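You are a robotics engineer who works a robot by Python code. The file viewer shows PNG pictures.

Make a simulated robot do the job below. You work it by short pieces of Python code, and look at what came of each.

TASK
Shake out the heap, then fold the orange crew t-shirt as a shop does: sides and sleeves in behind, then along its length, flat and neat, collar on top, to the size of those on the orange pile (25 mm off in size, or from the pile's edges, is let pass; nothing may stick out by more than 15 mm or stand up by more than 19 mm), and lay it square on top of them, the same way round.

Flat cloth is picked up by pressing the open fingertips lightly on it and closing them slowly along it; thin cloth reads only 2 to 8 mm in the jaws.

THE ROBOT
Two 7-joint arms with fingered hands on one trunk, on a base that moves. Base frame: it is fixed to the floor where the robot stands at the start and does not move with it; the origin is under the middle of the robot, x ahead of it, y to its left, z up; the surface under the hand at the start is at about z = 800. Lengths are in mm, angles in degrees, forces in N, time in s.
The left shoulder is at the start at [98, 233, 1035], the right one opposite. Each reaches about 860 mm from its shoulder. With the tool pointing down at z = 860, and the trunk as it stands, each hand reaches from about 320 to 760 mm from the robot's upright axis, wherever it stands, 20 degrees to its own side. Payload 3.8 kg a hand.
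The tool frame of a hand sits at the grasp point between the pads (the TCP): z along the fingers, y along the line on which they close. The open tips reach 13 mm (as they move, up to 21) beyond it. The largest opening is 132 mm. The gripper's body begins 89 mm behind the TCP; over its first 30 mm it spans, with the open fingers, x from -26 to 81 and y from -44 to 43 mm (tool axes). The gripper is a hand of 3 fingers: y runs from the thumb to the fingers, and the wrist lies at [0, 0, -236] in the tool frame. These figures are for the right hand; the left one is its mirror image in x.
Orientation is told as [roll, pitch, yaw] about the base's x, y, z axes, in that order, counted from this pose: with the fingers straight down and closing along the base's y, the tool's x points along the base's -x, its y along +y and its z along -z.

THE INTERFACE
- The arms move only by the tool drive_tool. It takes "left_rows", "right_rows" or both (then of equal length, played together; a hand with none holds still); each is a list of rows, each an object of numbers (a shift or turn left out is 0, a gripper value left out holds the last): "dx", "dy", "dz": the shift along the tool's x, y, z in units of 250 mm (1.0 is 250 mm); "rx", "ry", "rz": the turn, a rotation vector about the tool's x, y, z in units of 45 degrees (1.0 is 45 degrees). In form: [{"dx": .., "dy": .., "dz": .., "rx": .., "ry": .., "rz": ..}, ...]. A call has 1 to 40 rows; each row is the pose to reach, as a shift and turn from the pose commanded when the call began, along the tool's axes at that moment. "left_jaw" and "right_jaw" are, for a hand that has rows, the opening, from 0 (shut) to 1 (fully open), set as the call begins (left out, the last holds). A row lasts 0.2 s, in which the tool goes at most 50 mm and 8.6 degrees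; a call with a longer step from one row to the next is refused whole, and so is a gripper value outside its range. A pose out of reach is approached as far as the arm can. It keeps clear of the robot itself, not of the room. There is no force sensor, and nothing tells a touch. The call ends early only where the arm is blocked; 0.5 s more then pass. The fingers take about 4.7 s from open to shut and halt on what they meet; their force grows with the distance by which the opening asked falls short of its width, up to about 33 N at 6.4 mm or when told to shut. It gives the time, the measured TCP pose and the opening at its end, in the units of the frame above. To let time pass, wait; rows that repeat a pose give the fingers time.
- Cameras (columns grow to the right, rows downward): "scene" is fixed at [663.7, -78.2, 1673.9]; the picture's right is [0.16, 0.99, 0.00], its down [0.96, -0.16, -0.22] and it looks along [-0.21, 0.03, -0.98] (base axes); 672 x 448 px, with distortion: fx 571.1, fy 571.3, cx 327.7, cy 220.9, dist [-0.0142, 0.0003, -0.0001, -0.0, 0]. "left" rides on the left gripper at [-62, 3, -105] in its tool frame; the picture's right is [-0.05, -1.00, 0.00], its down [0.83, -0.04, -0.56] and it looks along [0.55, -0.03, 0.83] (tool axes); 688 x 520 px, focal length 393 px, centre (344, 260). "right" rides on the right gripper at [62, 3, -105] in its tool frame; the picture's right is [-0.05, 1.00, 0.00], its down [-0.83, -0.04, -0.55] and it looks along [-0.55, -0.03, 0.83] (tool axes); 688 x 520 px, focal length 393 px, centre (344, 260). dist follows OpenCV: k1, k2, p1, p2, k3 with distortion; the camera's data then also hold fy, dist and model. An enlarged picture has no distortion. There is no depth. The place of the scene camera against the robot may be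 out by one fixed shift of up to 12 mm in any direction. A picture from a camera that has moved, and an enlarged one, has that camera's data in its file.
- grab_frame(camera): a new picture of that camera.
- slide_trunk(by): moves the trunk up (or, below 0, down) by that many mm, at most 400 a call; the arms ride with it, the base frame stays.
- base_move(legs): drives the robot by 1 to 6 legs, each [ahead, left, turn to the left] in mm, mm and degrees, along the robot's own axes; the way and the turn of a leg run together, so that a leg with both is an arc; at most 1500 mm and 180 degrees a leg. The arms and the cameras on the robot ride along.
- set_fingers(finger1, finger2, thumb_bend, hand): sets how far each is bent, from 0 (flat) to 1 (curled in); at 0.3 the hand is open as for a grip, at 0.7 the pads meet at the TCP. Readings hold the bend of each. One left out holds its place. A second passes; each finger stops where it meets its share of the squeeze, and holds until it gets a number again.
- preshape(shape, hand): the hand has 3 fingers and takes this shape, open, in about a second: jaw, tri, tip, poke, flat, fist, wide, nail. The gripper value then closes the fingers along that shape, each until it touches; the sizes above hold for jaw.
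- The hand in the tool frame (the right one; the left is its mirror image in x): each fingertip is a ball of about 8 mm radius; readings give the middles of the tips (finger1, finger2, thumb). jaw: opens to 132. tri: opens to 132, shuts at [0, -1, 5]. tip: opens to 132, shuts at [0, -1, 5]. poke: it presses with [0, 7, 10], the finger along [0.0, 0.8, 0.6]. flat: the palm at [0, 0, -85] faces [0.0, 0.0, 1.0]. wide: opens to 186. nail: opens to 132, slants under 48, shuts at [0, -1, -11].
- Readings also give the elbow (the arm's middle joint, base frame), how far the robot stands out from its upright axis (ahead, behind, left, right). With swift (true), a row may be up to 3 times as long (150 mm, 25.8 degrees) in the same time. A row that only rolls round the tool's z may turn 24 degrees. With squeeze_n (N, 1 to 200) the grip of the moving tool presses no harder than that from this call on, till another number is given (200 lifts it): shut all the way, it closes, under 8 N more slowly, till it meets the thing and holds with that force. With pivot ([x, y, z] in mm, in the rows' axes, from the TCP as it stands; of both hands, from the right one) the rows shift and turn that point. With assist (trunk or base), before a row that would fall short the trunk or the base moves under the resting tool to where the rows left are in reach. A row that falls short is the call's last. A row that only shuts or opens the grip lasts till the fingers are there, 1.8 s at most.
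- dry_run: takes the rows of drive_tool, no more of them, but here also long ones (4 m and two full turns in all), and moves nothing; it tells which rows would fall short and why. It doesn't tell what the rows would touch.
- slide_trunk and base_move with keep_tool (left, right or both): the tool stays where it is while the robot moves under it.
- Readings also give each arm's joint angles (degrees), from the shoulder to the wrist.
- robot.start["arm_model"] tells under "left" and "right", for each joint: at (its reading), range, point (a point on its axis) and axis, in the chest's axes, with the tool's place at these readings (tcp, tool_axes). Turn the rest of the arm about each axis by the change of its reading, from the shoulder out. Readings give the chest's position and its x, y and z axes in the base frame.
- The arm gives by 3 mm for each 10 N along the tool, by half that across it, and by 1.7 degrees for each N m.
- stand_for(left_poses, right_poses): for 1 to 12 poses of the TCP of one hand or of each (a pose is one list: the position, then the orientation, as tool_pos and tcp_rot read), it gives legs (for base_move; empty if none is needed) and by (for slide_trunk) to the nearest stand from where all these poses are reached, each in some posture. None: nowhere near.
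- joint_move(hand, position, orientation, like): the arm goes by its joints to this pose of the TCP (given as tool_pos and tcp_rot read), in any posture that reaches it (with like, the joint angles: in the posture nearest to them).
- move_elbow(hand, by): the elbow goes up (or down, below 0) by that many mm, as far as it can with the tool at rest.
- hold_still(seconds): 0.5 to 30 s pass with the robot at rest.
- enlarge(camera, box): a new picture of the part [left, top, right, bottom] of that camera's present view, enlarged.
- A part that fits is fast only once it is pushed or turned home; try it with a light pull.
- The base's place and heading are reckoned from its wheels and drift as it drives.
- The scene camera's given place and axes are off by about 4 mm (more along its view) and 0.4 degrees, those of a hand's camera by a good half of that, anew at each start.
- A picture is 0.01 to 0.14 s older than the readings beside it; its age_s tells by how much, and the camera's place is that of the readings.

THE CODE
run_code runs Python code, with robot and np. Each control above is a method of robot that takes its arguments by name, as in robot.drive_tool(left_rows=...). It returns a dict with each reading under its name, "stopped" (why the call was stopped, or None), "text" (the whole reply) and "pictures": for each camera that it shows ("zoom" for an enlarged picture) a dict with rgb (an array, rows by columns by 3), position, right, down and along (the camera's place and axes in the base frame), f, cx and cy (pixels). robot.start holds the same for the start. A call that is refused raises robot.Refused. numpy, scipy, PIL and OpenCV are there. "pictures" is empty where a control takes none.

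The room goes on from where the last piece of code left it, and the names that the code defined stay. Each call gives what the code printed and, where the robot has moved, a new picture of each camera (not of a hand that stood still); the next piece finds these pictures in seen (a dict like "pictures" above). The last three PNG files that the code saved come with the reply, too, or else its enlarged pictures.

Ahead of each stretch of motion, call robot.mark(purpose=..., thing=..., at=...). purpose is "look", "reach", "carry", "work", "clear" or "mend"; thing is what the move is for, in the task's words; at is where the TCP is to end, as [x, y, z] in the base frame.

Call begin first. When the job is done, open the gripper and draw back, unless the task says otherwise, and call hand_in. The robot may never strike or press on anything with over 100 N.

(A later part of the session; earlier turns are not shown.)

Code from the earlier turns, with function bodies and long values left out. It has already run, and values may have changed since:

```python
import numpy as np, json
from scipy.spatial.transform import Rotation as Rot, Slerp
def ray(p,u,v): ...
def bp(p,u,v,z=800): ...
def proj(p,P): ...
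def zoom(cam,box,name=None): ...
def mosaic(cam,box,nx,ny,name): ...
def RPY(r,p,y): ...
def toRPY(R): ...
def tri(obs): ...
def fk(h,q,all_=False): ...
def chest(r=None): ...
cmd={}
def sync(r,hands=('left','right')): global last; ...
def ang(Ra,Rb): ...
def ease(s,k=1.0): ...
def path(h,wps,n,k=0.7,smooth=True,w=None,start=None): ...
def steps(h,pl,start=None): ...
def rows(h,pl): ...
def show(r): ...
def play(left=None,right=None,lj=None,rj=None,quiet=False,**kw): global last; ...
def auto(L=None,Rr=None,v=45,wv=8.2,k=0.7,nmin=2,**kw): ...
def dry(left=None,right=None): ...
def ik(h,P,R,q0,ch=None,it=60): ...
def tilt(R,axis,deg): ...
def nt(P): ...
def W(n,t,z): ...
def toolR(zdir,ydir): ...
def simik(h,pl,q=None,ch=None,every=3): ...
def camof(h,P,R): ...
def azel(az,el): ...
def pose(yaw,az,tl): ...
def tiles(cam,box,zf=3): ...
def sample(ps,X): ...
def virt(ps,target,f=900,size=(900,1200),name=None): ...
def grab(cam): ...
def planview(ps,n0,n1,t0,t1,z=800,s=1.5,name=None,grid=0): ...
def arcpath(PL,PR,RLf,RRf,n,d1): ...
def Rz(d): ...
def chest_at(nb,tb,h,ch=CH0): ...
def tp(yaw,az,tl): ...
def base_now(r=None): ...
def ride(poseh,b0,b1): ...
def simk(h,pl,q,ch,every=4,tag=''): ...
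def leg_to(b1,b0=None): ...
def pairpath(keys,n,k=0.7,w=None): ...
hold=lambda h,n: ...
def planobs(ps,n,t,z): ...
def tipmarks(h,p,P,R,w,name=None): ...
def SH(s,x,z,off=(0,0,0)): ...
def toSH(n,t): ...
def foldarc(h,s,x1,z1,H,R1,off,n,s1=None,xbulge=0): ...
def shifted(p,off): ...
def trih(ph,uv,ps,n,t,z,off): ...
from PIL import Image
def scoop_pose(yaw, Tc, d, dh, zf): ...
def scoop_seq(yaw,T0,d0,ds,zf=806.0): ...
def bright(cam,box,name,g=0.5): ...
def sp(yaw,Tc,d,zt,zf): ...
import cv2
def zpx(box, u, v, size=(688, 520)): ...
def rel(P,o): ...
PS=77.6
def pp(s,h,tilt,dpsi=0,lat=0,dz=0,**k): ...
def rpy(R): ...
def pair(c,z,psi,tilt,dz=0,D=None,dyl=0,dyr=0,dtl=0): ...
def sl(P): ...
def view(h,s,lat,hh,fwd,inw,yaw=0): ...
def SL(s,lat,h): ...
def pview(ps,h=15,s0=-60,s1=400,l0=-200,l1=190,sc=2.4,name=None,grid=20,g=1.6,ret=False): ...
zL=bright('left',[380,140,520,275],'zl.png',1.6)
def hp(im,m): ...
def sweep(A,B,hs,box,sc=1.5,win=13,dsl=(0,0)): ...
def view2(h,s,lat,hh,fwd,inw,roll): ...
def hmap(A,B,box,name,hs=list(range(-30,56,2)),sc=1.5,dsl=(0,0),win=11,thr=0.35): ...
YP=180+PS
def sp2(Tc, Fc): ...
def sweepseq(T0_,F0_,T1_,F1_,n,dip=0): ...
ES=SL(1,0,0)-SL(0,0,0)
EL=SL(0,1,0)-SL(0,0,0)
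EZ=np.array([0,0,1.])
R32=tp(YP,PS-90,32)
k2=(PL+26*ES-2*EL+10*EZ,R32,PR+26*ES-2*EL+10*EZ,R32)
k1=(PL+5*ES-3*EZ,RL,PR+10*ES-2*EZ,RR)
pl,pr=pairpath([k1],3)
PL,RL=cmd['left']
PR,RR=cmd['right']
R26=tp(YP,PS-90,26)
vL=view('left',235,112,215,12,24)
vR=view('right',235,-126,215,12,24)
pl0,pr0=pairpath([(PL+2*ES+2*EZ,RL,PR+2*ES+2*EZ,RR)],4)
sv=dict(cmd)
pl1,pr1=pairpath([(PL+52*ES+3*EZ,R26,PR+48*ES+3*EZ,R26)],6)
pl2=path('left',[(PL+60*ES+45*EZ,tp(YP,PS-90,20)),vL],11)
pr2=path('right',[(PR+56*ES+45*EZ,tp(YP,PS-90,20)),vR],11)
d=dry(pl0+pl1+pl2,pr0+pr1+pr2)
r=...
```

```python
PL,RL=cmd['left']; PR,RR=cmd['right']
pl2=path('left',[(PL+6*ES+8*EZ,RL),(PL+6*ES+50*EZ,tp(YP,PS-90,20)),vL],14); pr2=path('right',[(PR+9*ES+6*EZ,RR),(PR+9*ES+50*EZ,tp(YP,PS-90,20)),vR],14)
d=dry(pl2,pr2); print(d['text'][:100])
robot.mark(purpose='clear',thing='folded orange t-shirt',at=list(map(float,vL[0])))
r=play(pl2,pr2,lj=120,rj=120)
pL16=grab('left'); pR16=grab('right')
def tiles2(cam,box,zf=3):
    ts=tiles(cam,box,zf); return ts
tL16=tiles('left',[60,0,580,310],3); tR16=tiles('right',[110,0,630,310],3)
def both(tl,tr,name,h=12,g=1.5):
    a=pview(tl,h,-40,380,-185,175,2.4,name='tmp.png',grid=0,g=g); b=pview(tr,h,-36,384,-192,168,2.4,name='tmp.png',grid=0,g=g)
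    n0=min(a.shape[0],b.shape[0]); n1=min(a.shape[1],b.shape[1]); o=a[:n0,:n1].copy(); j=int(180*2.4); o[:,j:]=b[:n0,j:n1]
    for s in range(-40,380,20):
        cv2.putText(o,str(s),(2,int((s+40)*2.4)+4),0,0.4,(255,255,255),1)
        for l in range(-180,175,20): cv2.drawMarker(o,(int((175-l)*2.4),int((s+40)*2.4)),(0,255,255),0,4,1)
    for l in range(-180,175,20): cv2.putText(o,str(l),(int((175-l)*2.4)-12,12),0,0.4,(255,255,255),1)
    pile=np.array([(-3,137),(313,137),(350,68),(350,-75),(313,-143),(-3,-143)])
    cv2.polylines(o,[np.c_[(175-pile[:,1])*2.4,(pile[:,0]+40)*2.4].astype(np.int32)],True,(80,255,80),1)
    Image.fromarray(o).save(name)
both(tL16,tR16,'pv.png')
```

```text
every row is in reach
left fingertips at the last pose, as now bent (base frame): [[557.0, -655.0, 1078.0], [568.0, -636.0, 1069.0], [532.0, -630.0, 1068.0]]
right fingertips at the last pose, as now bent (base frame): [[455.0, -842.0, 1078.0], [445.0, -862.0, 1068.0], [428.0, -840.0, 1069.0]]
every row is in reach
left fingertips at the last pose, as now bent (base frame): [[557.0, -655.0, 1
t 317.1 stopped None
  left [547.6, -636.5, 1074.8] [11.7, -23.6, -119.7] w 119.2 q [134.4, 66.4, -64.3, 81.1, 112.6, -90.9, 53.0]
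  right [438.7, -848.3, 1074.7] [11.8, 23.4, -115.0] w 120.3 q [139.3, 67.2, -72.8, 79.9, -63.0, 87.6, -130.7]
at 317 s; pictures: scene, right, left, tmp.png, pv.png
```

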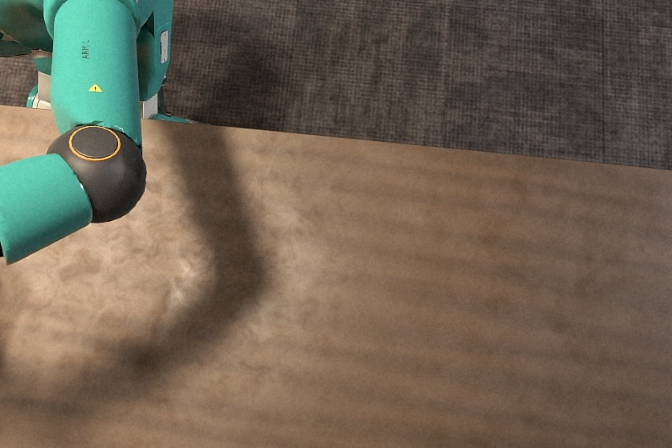

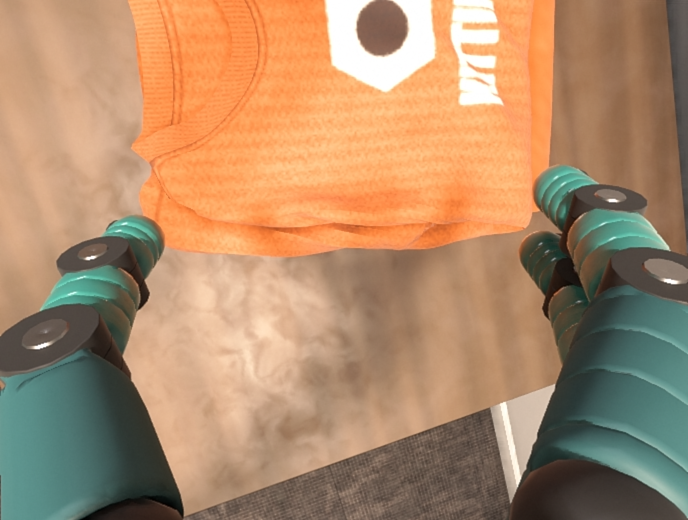

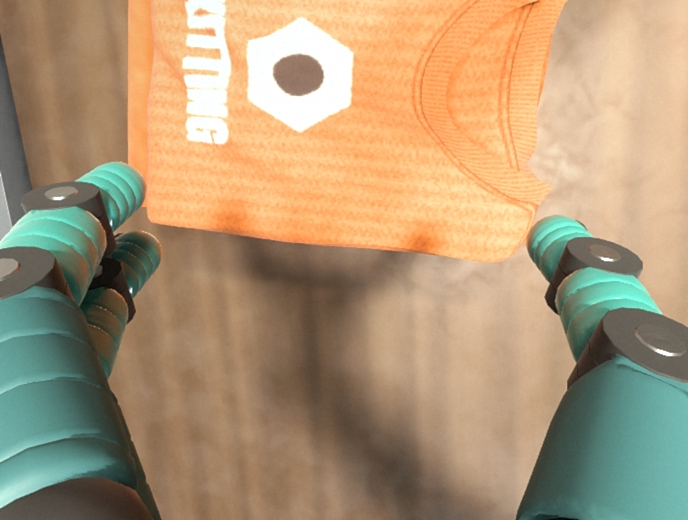

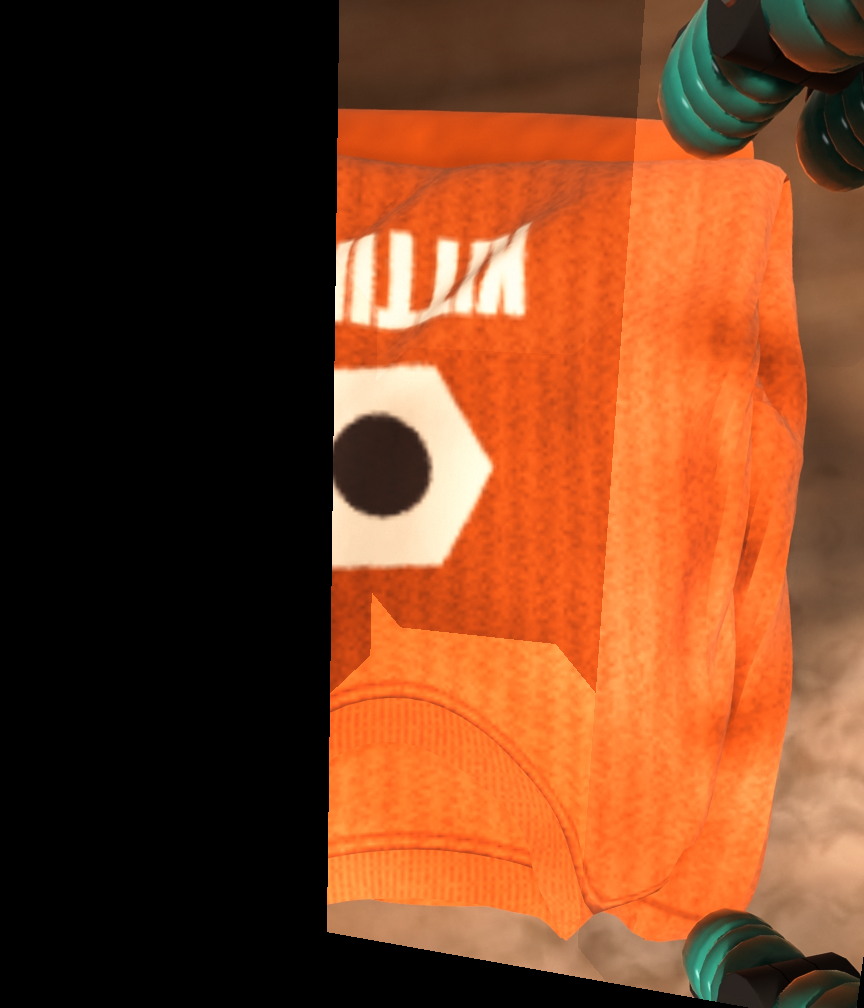

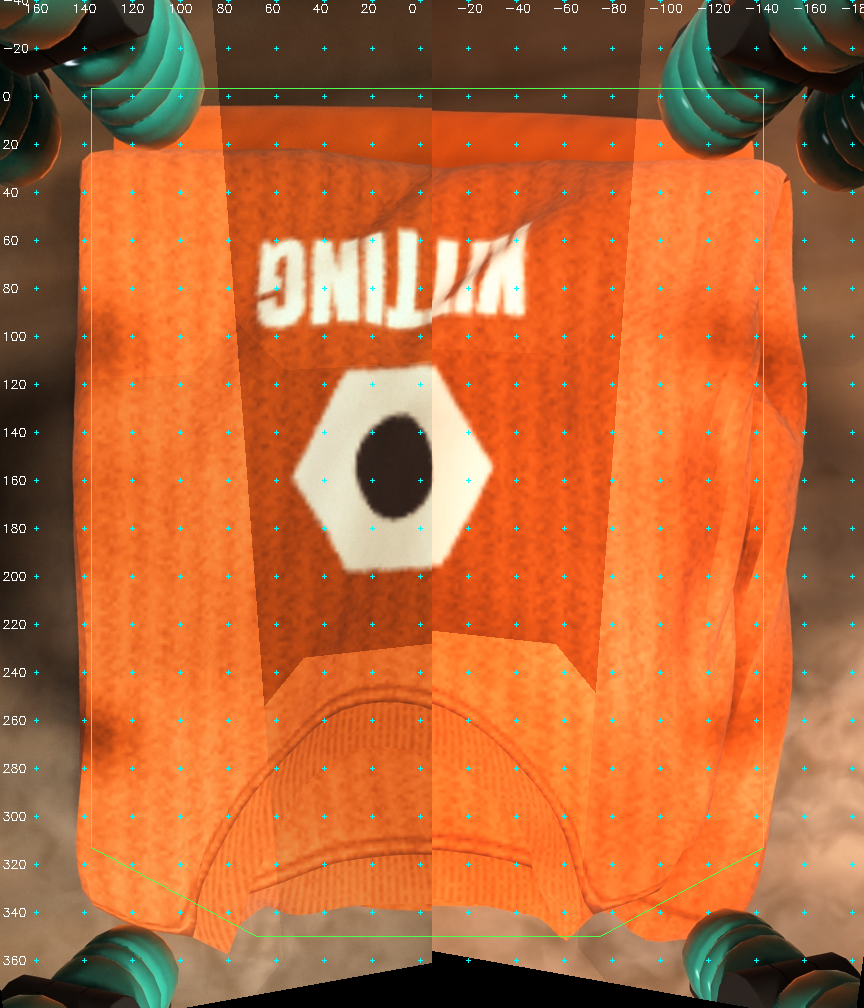

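```python
hL=view('left',352,86,62,18,12); hR=view('right',352,-72,62,18,12)
pl=path('left',[hL],9); pr=path('right',[hR],9)
d=dry(pl,pr); print(d['text'][:200],steps('left',pl),steps('right',pr))
if d['text'].startswith('every row'):
    robot.mark(purpose='mend',thing='collar of the folded orange t-shirt',at=list(map(float,hL[0])))
    r=play(pl,pr,lj=70,rj=70)
    pL17=grab('left'); pR17=grab('right'); print(sl(pL17['position']),sl(pR17['position']))
    zL5=bright('left',[240,70,480,260],'zl.png',1.3); zR5=bright('right',[210,100,450,320],'zr.png',1.3)
```

```text
every row is in reach
left fingertips at the last pose, as now bent (base frame): [[486.0, -645.0, 940.0], [497.0, -625.0, 936.0], [373.0, -578.0, 897.0]]
right fingertips at the last pose, as now bent (base frame): [[423.0, -767.0, 939.0], [412.0, -788.0, 936.0], [303.0, -713.0, 897.0]]
every row is in reach
left fingertips at the last pose, as now bent (base frame): [[486.0, -645.0, 940.0], [497.0, -625.0, 936.0], [373.0, -578.0, 897.0]]
right fingertips at the last pose, as now ben (np.float64(29.061785564964925), np.float64(2.0359749319643115)) (np.float64(29.91122762647828), np.float64(2.035974931964314))
t 319.2 stopped None
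  left [431.6, -605.4, 921.9] [17.9, -11.7, -119.2] w 70.6 q [127.1, 72.4, -70.5, 126.8, 93.8, -79.3, 86.2]
  right [359.0, -746.5, 921.7] [18.4, 11.4, -115.6] w 69.3 q [135.5, 68.8, -80.3, 125.0, -85.5, 74.3, -92.4]
[382.  47. 172.] [383. -33. 173.]
at 319 s; pictures: scene, right, left, zl.png, zr.png
```

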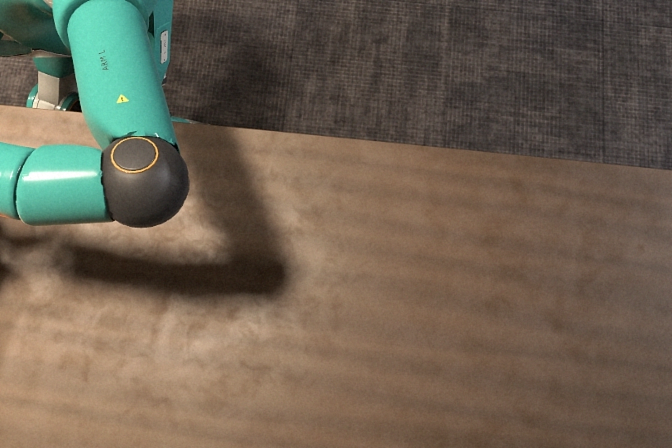

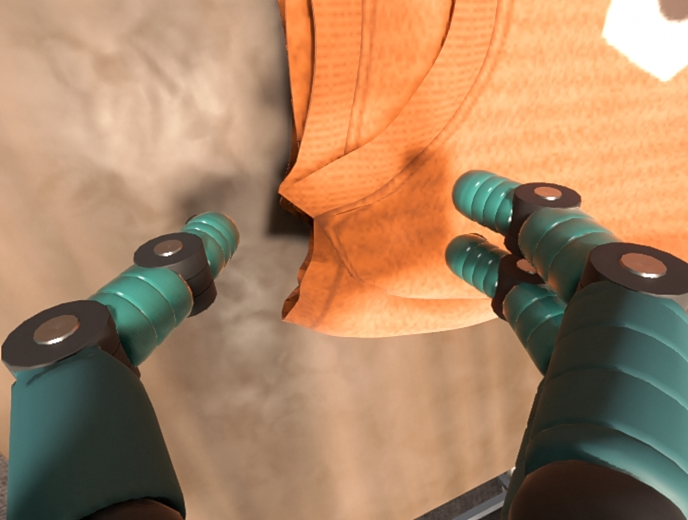

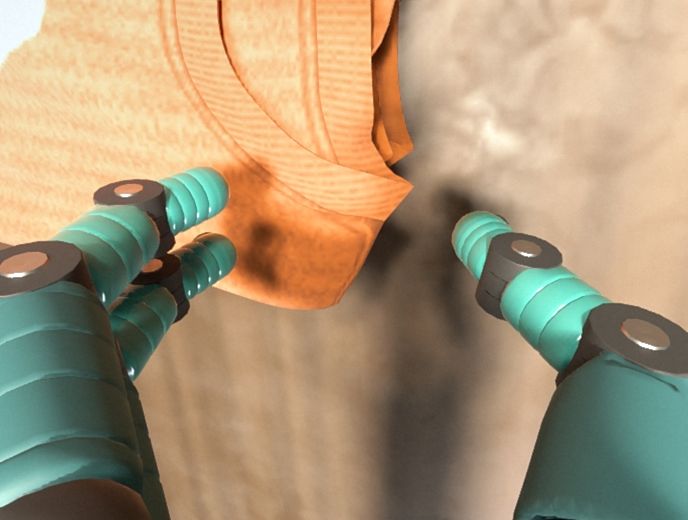

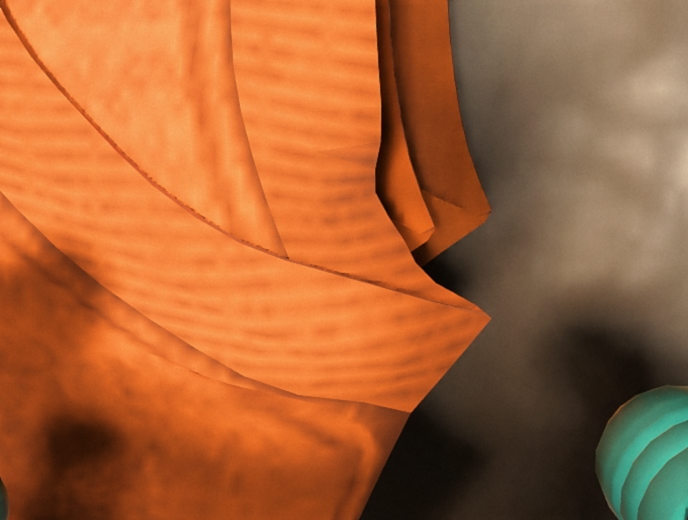

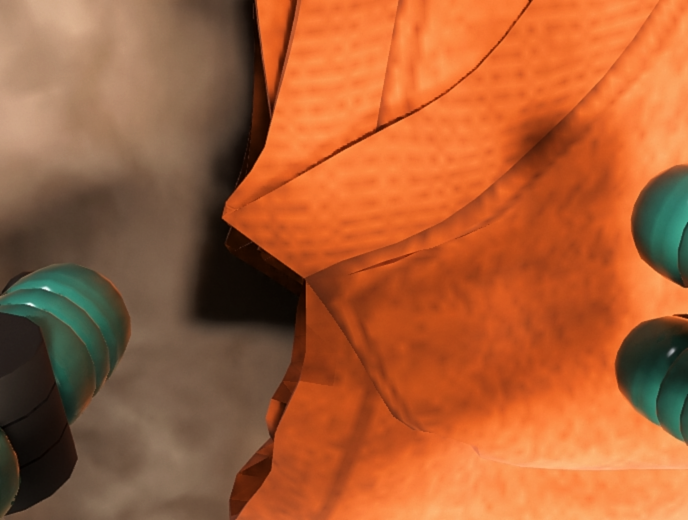

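```python
def best_tile(ts,P):
    bb=None
    for p in ts:
        u,v=proj(p,P); m=min(u,v,p['rgb'].shape[1]-u,p['rgb'].shape[0]-v)
        if bb is None or m>bb[0]: bb=(m,p,u,v)
    return bb
for nm,obs in dict(Ltip=[(zL5,491,319),(pL16,553,187)],Lbase=[(zL5,412,412),(pL16,537,204)],Lcorner=[(pL17,333,306),(pL16,507,261)],Lback=[(zL5,288,258),(pL16,517,168)],
    Rtip=[(zR5,222,213),(pR16,131,149)],Rbase=[(zR5,305,278),(pR16,150,163)],Rback=[(zR5,378,127),(pR16,175,122)],Rsh=[(zR5,415,428),(pR16,188,208)],pileL=[(zL5,490,211),(zL,525,152)]).items():
    P,e=tri(obs); print(nm,sl(P),np.round(e,1))
print('hem corner R',[tuple(map(int,sl(bp(pR17,281,320,860+h)))) for h in (0,10,20,30)])
a=bright('right',[255,230,345,345],'zr.png',0.8); b=bright('right',[255,90,345,230],'zr2.png',0.7)
```

```text
Ltip [364.  80.  -6.] [0.2 0.2]
Lbase [353.  95.  -1.] [0.9 0.9]
Lcorner [335. 141.   8.] [0.2 0.2]
Lback [332.  70.   8.] [1.7 1.7]
Rtip [362. -67.  -4.] [1. 1.]
Rbase [348. -80.   3.] [1.7 1.7]
Rback [328. -52.  -4.] [4.3 4.3]
Rsh [ 327. -117.   -0.] [2.5 2.5]
pileL [356.  68. -56.] [0.8 0.8]
hem corner R [(371, -131, 0), (371, -125, 10), (372, -120, 20), (373, -114, 30)]
at 319 s; pictures: zr.png, zr2.png
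```

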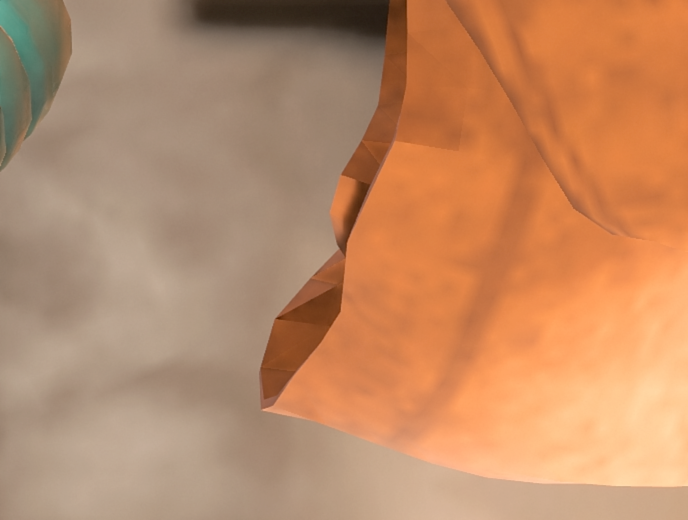

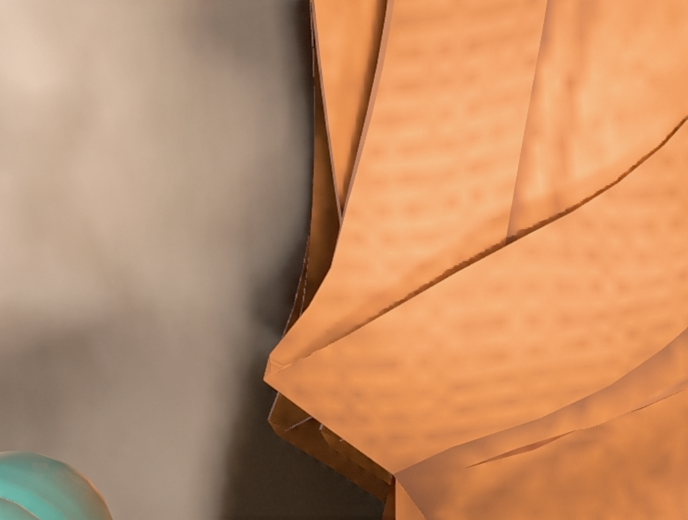

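```python
def sp3(h,Tc,Fc,inw=12):
    T_=SL(*Tc); F_=SL(*Fc); y=(F_-T_); d=np.linalg.norm(y); y/=d
    x=np.cross(y,[0,0,-1.]); x/=np.linalg.norm(x); z=np.cross(x,y); R=np.c_[x,y,z]
    sg=1 if h=='left' else -1
    best=None
    for a in (inw,-inw):
        R2=R@Rot.from_euler('y',a,degrees=True).as_matrix()
        if best is None or -sg*(R2[:,2]@EL)>best[0]: best=(-sg*(R2[:,2]@EL),R2)
    R=best[1]; return (T_+F_)/2-4.7*R[:,2],R,d
def sweep3(h,T0_,F0_,T1_,F1_,n,inw=12):
    T0_,F0_,T1_,F1_=[np.array(v,float) for v in (T0_,F0_,T1_,F1_)]
    d0=np.linalg.norm(F0_-T0_); d1=np.linalg.norm(F1_-T1_); out=[]
    for k in range(1,n+1):
        f=min(1,5.5*k/(d0-d1)); out.append(sp3(h,T0_+(T1_-T0_)*f,F0_+(F1_-F0_)*f,inw)[:2])
    return out
TL0,FL0,TL1,FL1=(378,83,-16),(319,83,15),(346,84,1),(332,84,9)
TR0,FR0,TR1,FR1=(376,-67,-15),(318,-67,13),(348,-67,2),(334,-67,9)
gL=sp3('left',TL0,FL0); gR=sp3('right',TR0,FR0); print(gL[2],gR[2])
pl=path('left',[(gL[0]+22*EZ+4*ES,gL[1]),gL[:2]],7); pr=path('right',[(gR[0]+22*EZ+4*ES,gR[1]),gR[:2]],7)
sl_=sweep3('left',TL0,FL0,TL1,FL1,12); sr_=sweep3('right',TR0,FR0,TR1,FR1,12)
d=dry(pl+sl_,pr+sr_); print(d['text'][:200])
if d['text'].startswith('every row'):
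    robot.mark(purpose='mend',thing='collar of the folded orange t-shirt',at=list(map(float,sl_[-1][0])))
    r=play(pl,pr,lj=gL[2]-16,rj=gR[2]-16); print(r['left_fingertips'],r['right_fingertips'])
    a=bright('left',[230,120,510,330],'zl.png',0.9); b=bright('right',[190,120,470,330],'zr.png',0.9)
```

```text
66.65681754329415 64.41345589238325
every row is in reach
left fingertips at the last pose, as now bent (base frame): [[469.0, -640.0, 888.0], [483.0, -621.0, 883.0], [408.0, -595.0, 844.0]]
right fingertips at the last pose, as now bent (base frame): [[409.0, -753.0, 886.0], [400.0, -775.0, 882.0], [336.0, -728.0, 846.0]]
every row is in reach
left fingertips at the last pose, as now bent (base frame): [[469.0, -640.0, 888.0], [483.0, -621.0, 883.0], [408.0, -595.0, 844.0]]
right fingertips at the last pose, as now ben
t 321.1 stopped None
  left [431.1, -608.0, 865.5] [28.3, -10.7, -123.2] w 51.3 q [121.4, 72.0, -76.7, 137.3, 71.8, -74.1, 95.2]
  right [362.9, -743.8, 863.6] [26.4, 10.7, -112.0] w 48.6 q [130.0, 67.3, -85.9, 133.3, -105.5, 69.4, -83.1]
[[-11.7, 33.7, 5.2], [12.7, 33.7, 4.8], [-0.5, -34.2, 4.0]] [[12.3, 32.1, 4.9], [-11.4, 32.6, 5.2], [0.1, -33.0, 4.3]]
at 321 s; pictures: scene, right, left, zl.png, zr.png
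```

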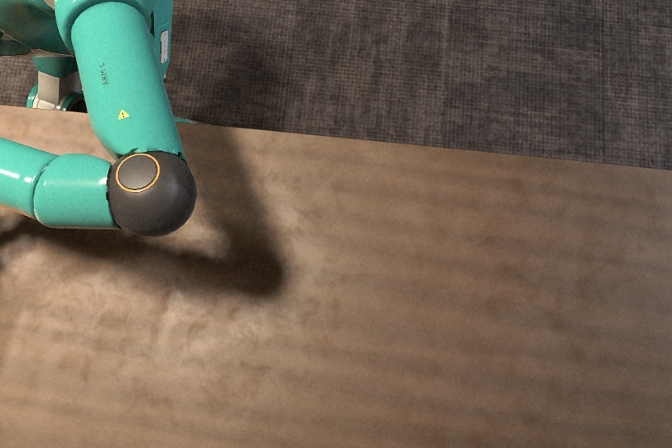

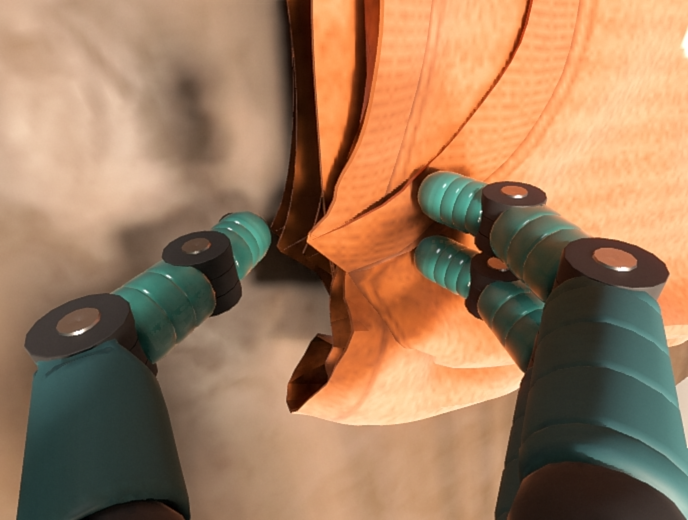

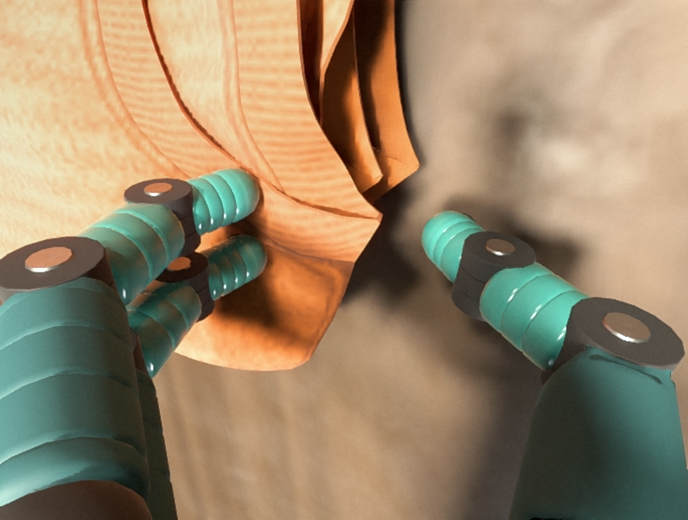

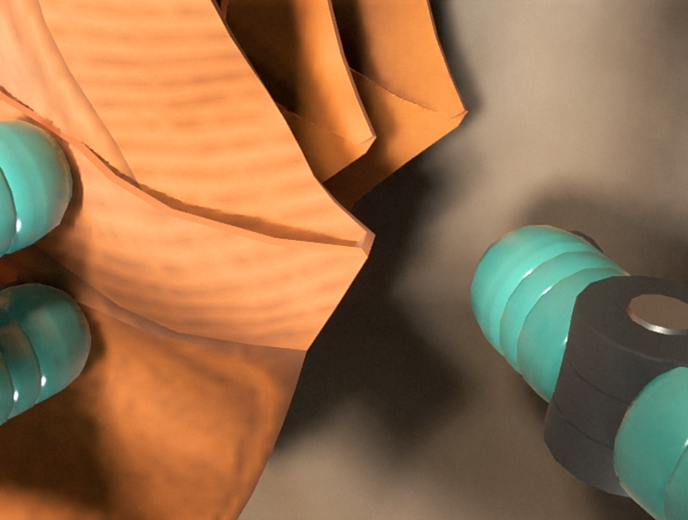

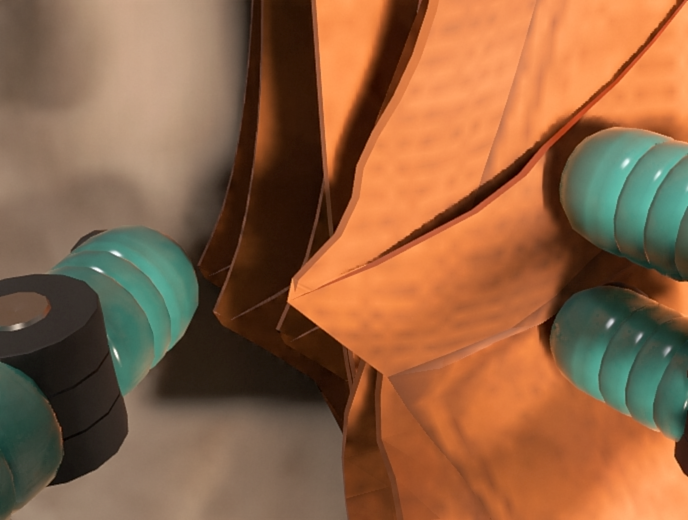

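```python
print('Rtip',[tuple(map(int,sl(bp(b,290,295,860+h)))) for h in (-5,3,10,17)],'hem',[tuple(map(int,sl(bp(b,328,185,860+h)))) for h in (-20,-10,0)])
print('Ltip',[tuple(map(int,sl(bp(a,371,243,860+h)))) for h in (-5,3,10,17)])
sl_=sweep3('left',TL0,FL0,(346,84,3),(332,84,10),12); sr_=sweep3('right',(376,-67,-12),FR0,(347,-67,6),(333,-67,12.5),12)
r=play(sl_,sr_,lj=0,rj=0); print(r['left_fingertips'],r['right_fingertips'])
a=bright('left',[230,120,510,330],'zl.png',0.9); b=bright('right',[190,120,470,330],'zr.png',0.9)
```

```text
Rtip [(359, -69, -5), (361, -66, 3), (364, -64, 10), (366, -61, 17)] hem [(346, -59, -20), (350, -56, -10), (354, -54, 0)]
Ltip [(359, 78, -5), (362, 76, 3), (365, 74, 10), (367, 72, 17)]
t 323.9 stopped None
  left [441.1, -611.6, 872.7] [27.4, -10.5, -122.8] w 9.9 q [122.0, 72.1, -76.1, 134.4, 74.6, -74.1, 92.2]
  right [370.1, -747.0, 875.3] [25.8, 10.7, -112.1] w 4.6 q [130.9, 67.5, -84.8, 130.9, -102.3, 69.6, -86.2]
[[-13.1, 8.0, 5.9], [12.5, 13.0, 3.9], [0.2, -14.0, 3.3]] [[12.4, -0.1, 6.0], [-12.9, 5.1, 6.5], [-0.1, -22.0, 4.6]]
at 325 s; pictures: scene, right, left, zl.png, zr.png
```

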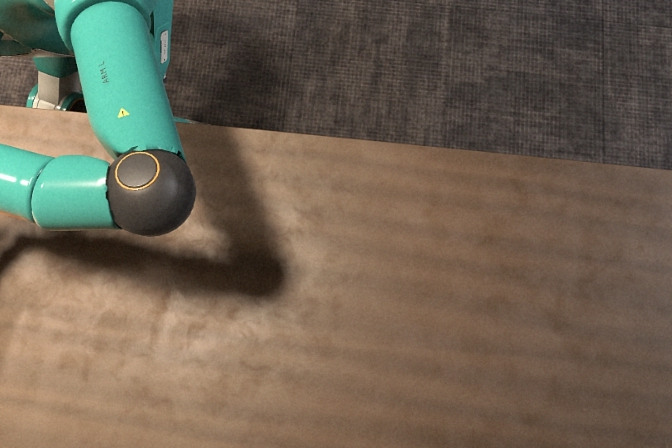

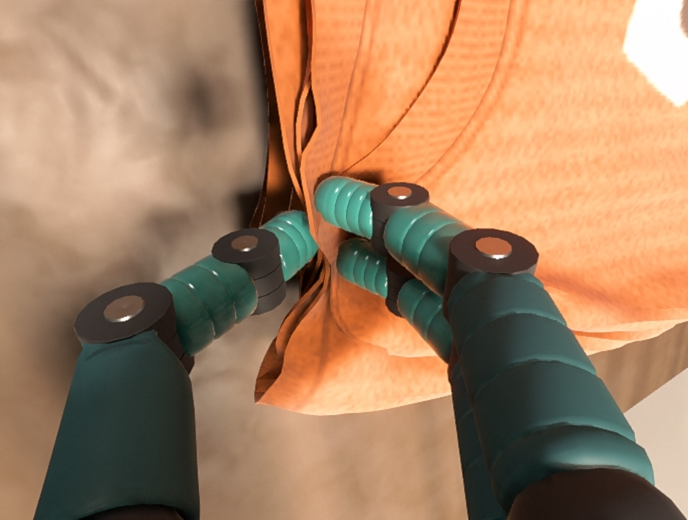

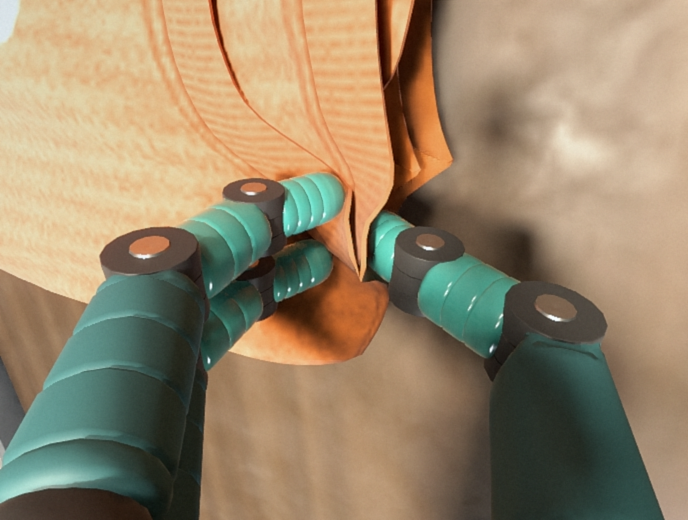

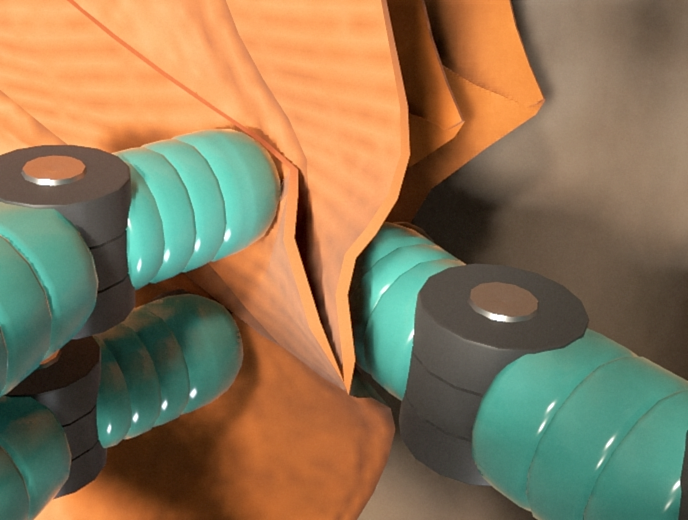

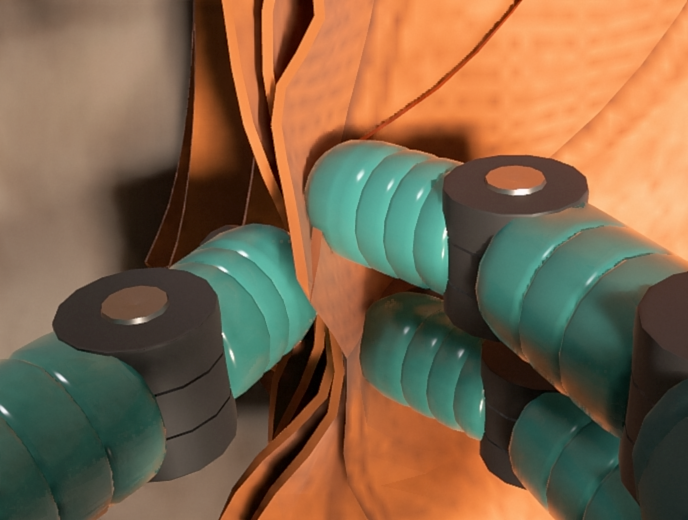

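```python
g=sp3('right',(369,-66,4),(335,-66,22))
print(g[2], sl(g[0]), sl(cmd['right'][0]))
robot.mark(purpose='mend',thing='collar of the folded orange t-shirt',at=list(map(float,g[0])))
pr=hold('right',2)+path('right',[g[:2]],5)
r=play(None,pr,rj=g[2]-16); print(r['left_fingertips'],r['right_fingertips'])
b=bright('right',[210,120,450,330],'zr.png',0.9)
```

```text
38.475650741735215 [354. -67.  17.] [342. -68.  13.]
t 327.2 stopped None
  left [441.7, -612.2, 874.3] [27.6, -10.7, -122.7] w 5.1 q [122.1, 72.2, -75.9, 134.4, 74.6, -74.1, 92.4]
  right [359.7, -740.3, 877.0] [28.7, 10.8, -111.7] w 14.3 q [131.2, 67.6, -84.6, 135.3, -106.4, 71.0, -81.0]
[[-12.3, 5.5, 4.7], [11.7, 8.2, 3.2], [-0.2, -8.8, 2.5]] [[12.3, 15.1, 4.6], [-12.8, 14.5, 5.1], [0.5, -14.2, 4.0]]
at 327 s; pictures: scene, right, zr.png
```

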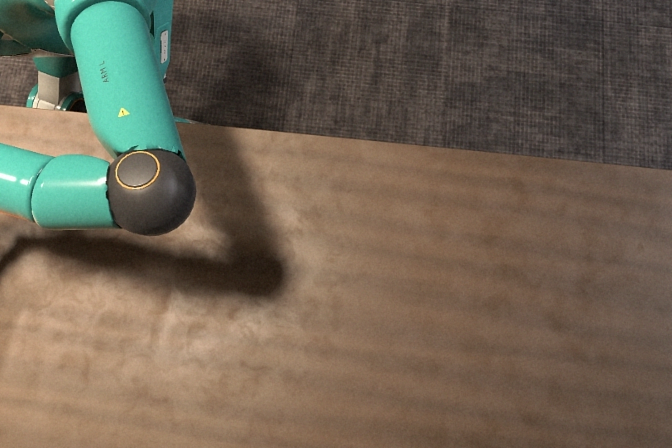

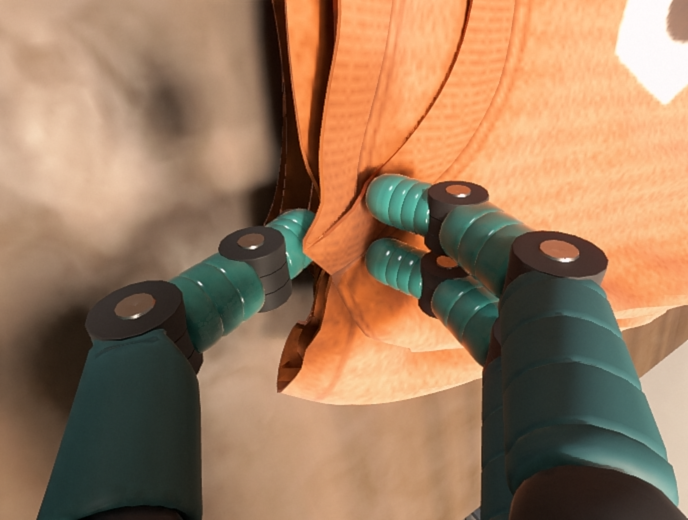

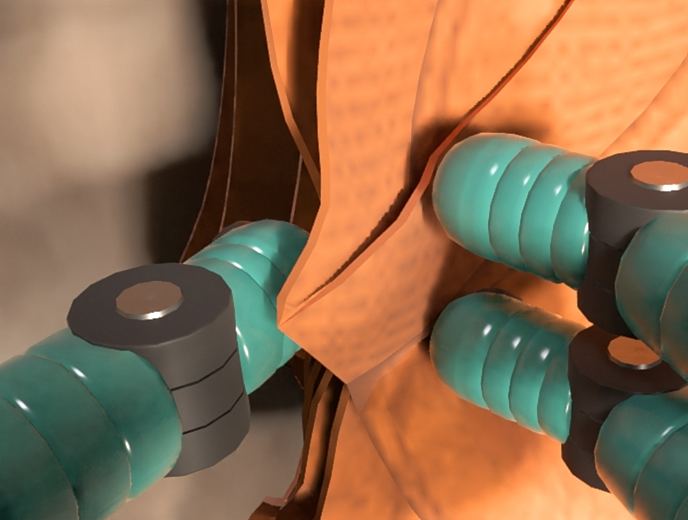

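```python
seq=[sp3('right',T_,F_)[:2] for T_,F_ in [((364,-66,10),(338,-66,23)),((360,-66,13.5),(338,-66,24)),((356,-66,15.5),(339,-66,24)),((354,-66,16),(340,-66,23))]]
r=play(None,seq+seq[-1:]*4,rj=0,quiet=True); print(r['right_fingertips'])
PL,RL=cmd['left']; PR,RR=cmd['right']; print(sl(PL),sl(PR))
kL=view('left',340,80,42,22,12); kR=view('right',350,-71,45,22,12)
pl=path('left',[kL],5); pr=path('right',[kR],5)
robot.mark(purpose='mend',thing='top half of the folded orange t-shirt',at=list(map(float,kL[0])))
r=play(pl,pr); print(r['left_fingertips'],r['right_fingertips'])
pL18=grab('left'); pR18=grab('right')
a=bright('left',[230,20,510,330],'zl.png',0.9); b=bright('right',[190,60,470,400],'zr.png',0.9)
```

```text
[[11.8, 9.6, 3.9], [-11.9, 11.3, 4.4], [-0.1, -7.3, 2.0]]
[341.  85.  11.] [349. -67.  24.]
t 330.5 stopped None
  left [439.8, -616.4, 901.9] [21.9, -11.1, -119.5] w 3.3 q [125.6, 70.8, -73.0, 128.5, 85.9, -77.5, 89.5]
  right [361.8, -745.6, 904.8] [22.1, 11.0, -115.1] w 9.0 q [135.3, 68.3, -83.0, 128.5, -92.4, 72.3, -87.8]
[[-12.1, 5.0, 4.8], [12.1, 7.7, 3.9], [-1.0, -8.2, 1.5]] [[11.8, 9.6, 3.9], [-11.9, 11.3, 4.4], [-0.1, -7.3, 2.0]]
at 331 s; pictures: scene, right, left, zl.png, zr.png
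```

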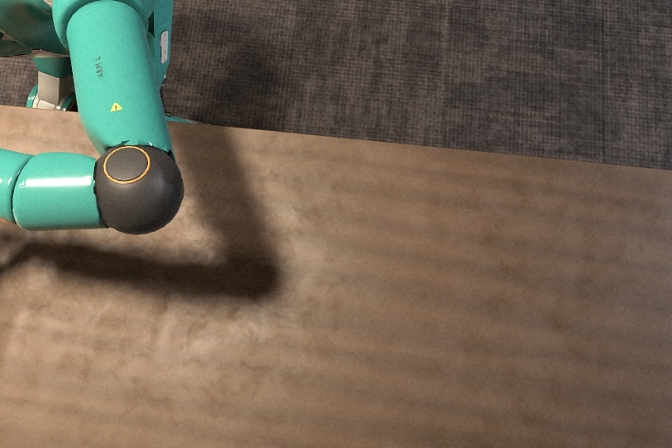

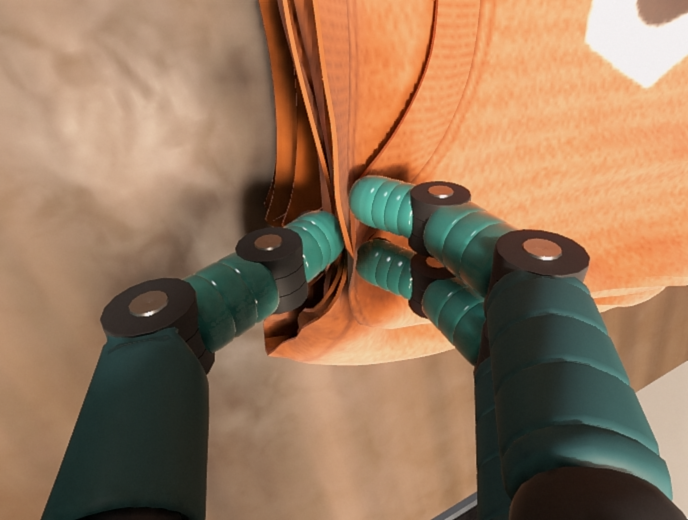

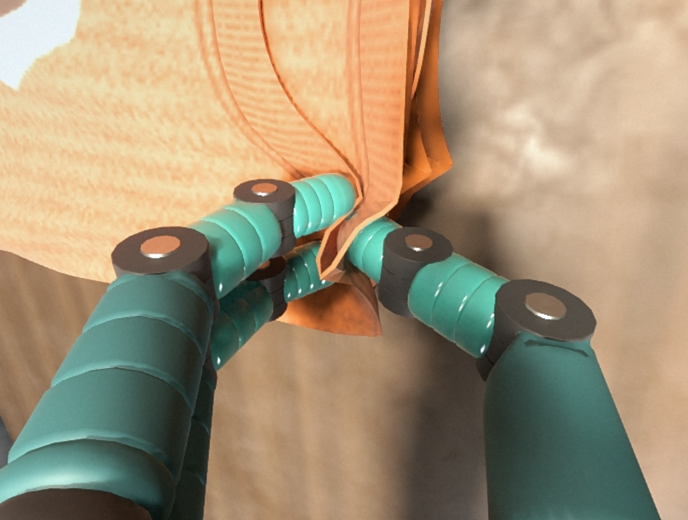

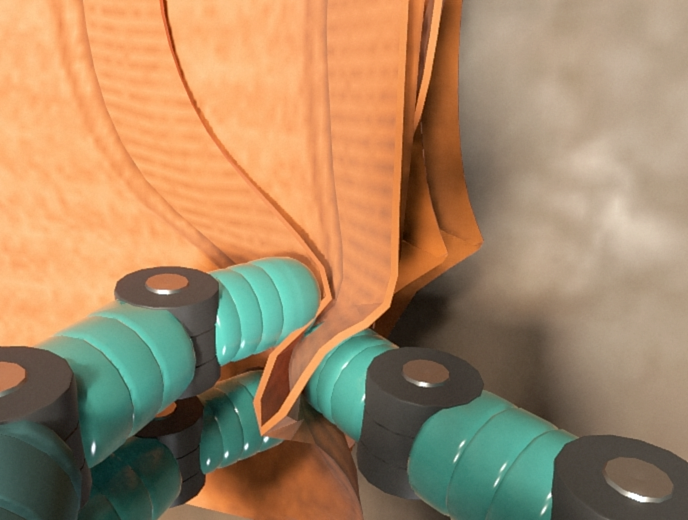

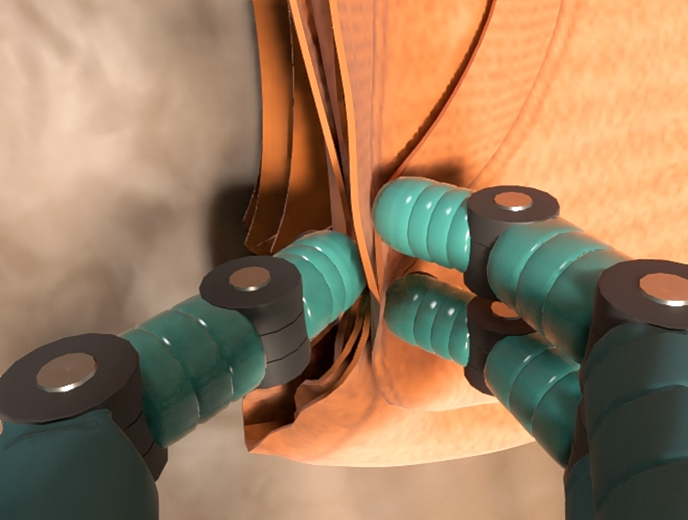

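```python
kR1=view('right',358,-71,32,20,14); kR2=view('right',392,-70,30,14,14)
robot.mark(purpose='mend',thing='top half of the folded orange t-shirt',at=list(map(float,view('left',370,82,58,18,12)[0])))
pr=path('right',[kR1],5); r=play(None,pr,rj=44,quiet=True)
pr=path('right',[kR2],5)+[kR2]*4
pl=hold('left',3)+path('left',[view('left',370,82,58,18,12)],6)
d=dry(pl,pr); print(d['text'][:100])
r=play(pl,pr); print(r['left_fingertips'],r['right_fingertips'])
pL19=grab('left'); pR19=grab('right')
a=bright('left',[230,0,510,330],'zl.png',0.9); b=bright('right',[270,20,550,400],'zr.png',0.9)
```

```text
every row is in reach
left fingertips at the last pose, as now bent (base frame): [[413.0, -614.0, 917.0], [427.0, -595.0, 914.0], [408.0, -598.0, 914.0]]
right fingertips at the last pose, as now bent (base frame): [[357.0, -729.0, 895.0], [347.0, -750.0, 890.0], [300.0, -711.0, 879.0]]
every row is in reach
left fingertips at the last pose, as now bent (base frame): [[413.0, -614.0, 9
t 334.1 stopped None
  left [414.6, -601.0, 917.9] [17.8, -11.3, -119.1] w 3.3 q [128.9, 72.2, -71.8, 130.0, 94.0, -79.1, 89.8]
  right [324.6, -725.8, 889.9] [14.2, 13.4, -115.8] w 44.4 q [132.9, 70.1, -80.9, 131.8, -85.6, 70.8, -87.5]
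[[-11.3, 4.2, 5.5], [12.1, 7.7, 3.9], [-1.0, -8.2, 1.5]] [[12.5, 30.2, 4.9], [-12.0, 29.8, 4.6], [0.4, -31.6, 4.2]]
at 334 s; pictures: scene, right, left, zl.png, zr.png
```

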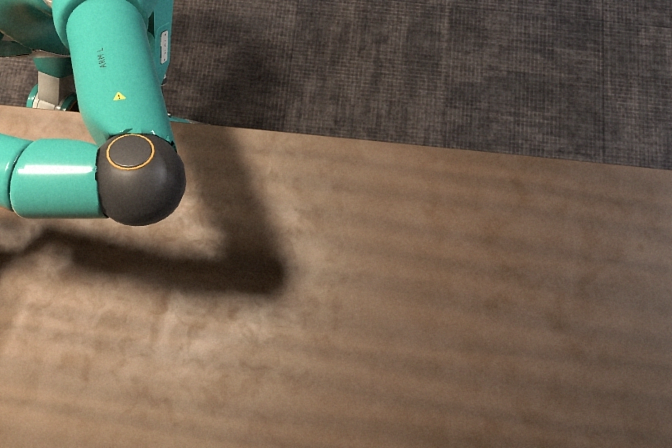

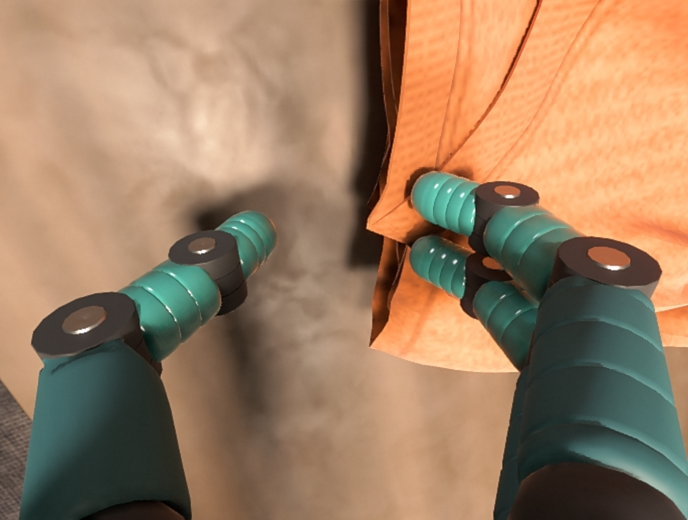

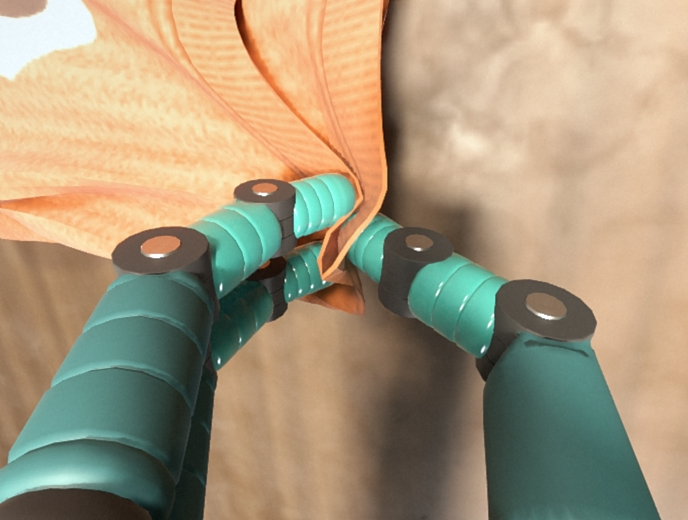

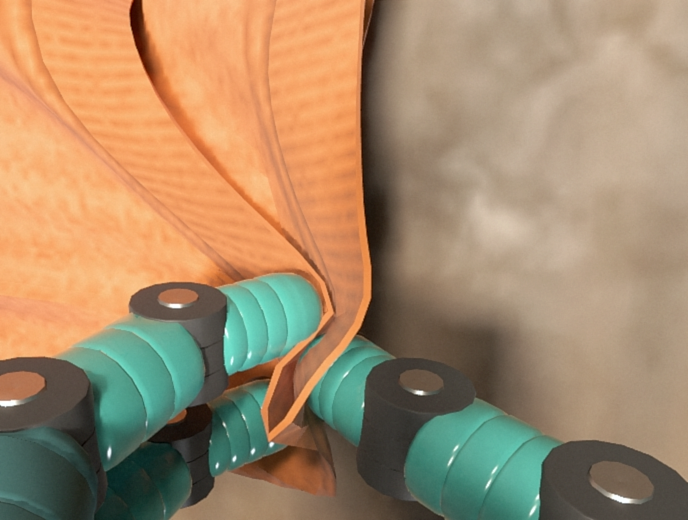

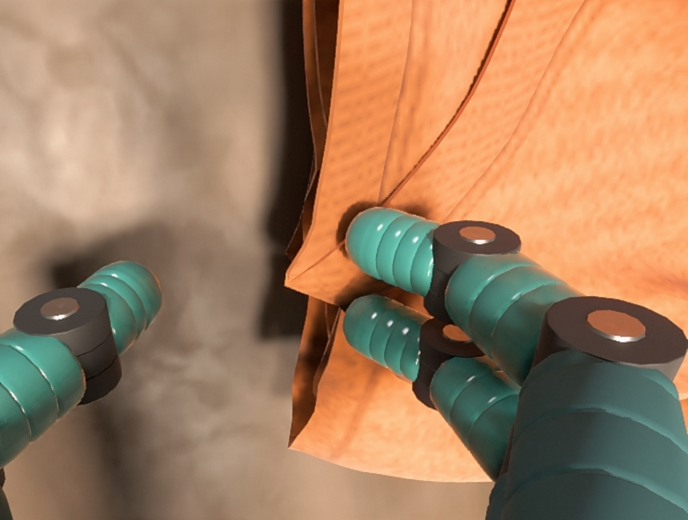

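```python
print('cam',sl(pR19['position']))
print('Rtip',[tuple(map(int,sl(bp(b,285,285,860+h)))) for h in (5,12,20,27)])
print('hem low edge',[tuple(map(int,sl(bp(b,307,310,860+h)))) for h in (-20,-10,0,10)])
print('flap edge',[tuple(map(int,sl(bp(b,338,315,860+h)))) for h in (-10,0,10)])
print('hem corner',[tuple(map(int,sl(bp(b,289,446,860+h)))) for h in (-10,0,10)])
print('hem mid',[tuple(map(int,sl(bp(b,303,20,860+h)))) for h in (-20,-10,0)],[tuple(map(int,sl(bp(b,339,20,860+h)))) for h in (10,20,30)])
print('logo corner R',[tuple(map(int,sl(bp(pL19,13,79,860+h)))) for h in (10,20)])
c=bright('right',[340,130,460,300],'zr.png',0.6)
```

```text
cam [416. -34. 144.]
Rtip [(378, -75, 5), (380, -73, 12), (382, -71, 20), (384, -69, 27)]
hem low edge [(364, -92, -20), (367, -89, -10), (370, -85, 0), (373, -82, 10)]
flap edge [(357, -92, -10), (360, -88, 0), (364, -85, 10)]
hem corner [(376, -137, -10), (378, -130, 0), (381, -124, 10)]
hem mid [(361, -6, -20), (364, -8, -10), (367, -10, 0)] [(362, -12, 10), (366, -13, 20), (370, -15, 30)]
logo corner R [(179, 47, 10), (192, 47, 20)]
at 334 s; pictures: zr.png
```

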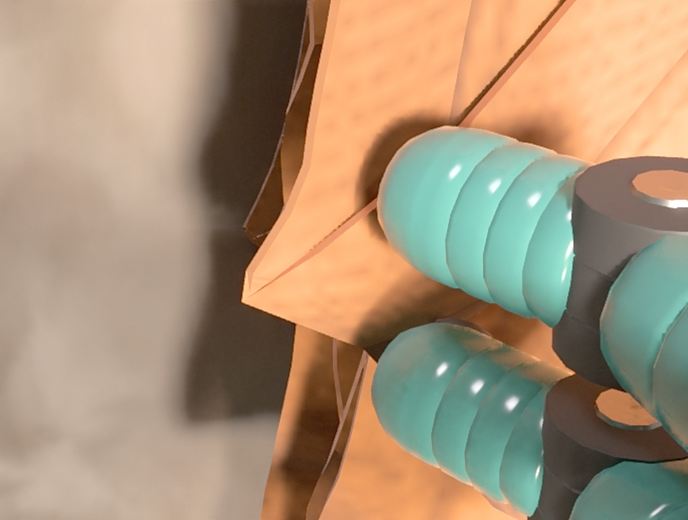

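```python
TR0,FR0=(402,-68,11),(350,-68,40)
g=sp3('right',TR0,FR0,14); print(g[2],sl(g[0]))
pr=path('right',[g[:2]],4); d=dry(None,pr); print(d['text'][:100])
robot.mark(purpose='mend',thing='collar of the folded orange t-shirt',at=list(map(float,g[0])))
r=play(None,pr); b2=bright('right',[220,110,460,340],'zr.png',0.7)
```

```text
59.54728205384357 [378. -69.  29.]
every row is in reach
right fingertips at the last pose, as now bent (base frame): [[367.0, -732.0, 902.0], [359.0, -754.0, 897.0], [315.0, -719.0, 871.0]]
every row is in reach
right fingertips at the last pose, as now bent (base frame): [[367.0, -732.0, 
t 335.3 stopped None
  left [414.0, -600.9, 918.0] [17.8, -11.3, -119.1] w 3.3 q [128.8, 72.1, -71.9, 130.1, 93.9, -79.0, 90.0]
  right [337.1, -731.2, 889.5] [29.9, 12.4, -110.4] w 44.4 q [132.9, 70.3, -83.3, 140.9, -105.8, 70.8, -78.1]
at 336 s; pictures: scene, right, zr.png
```

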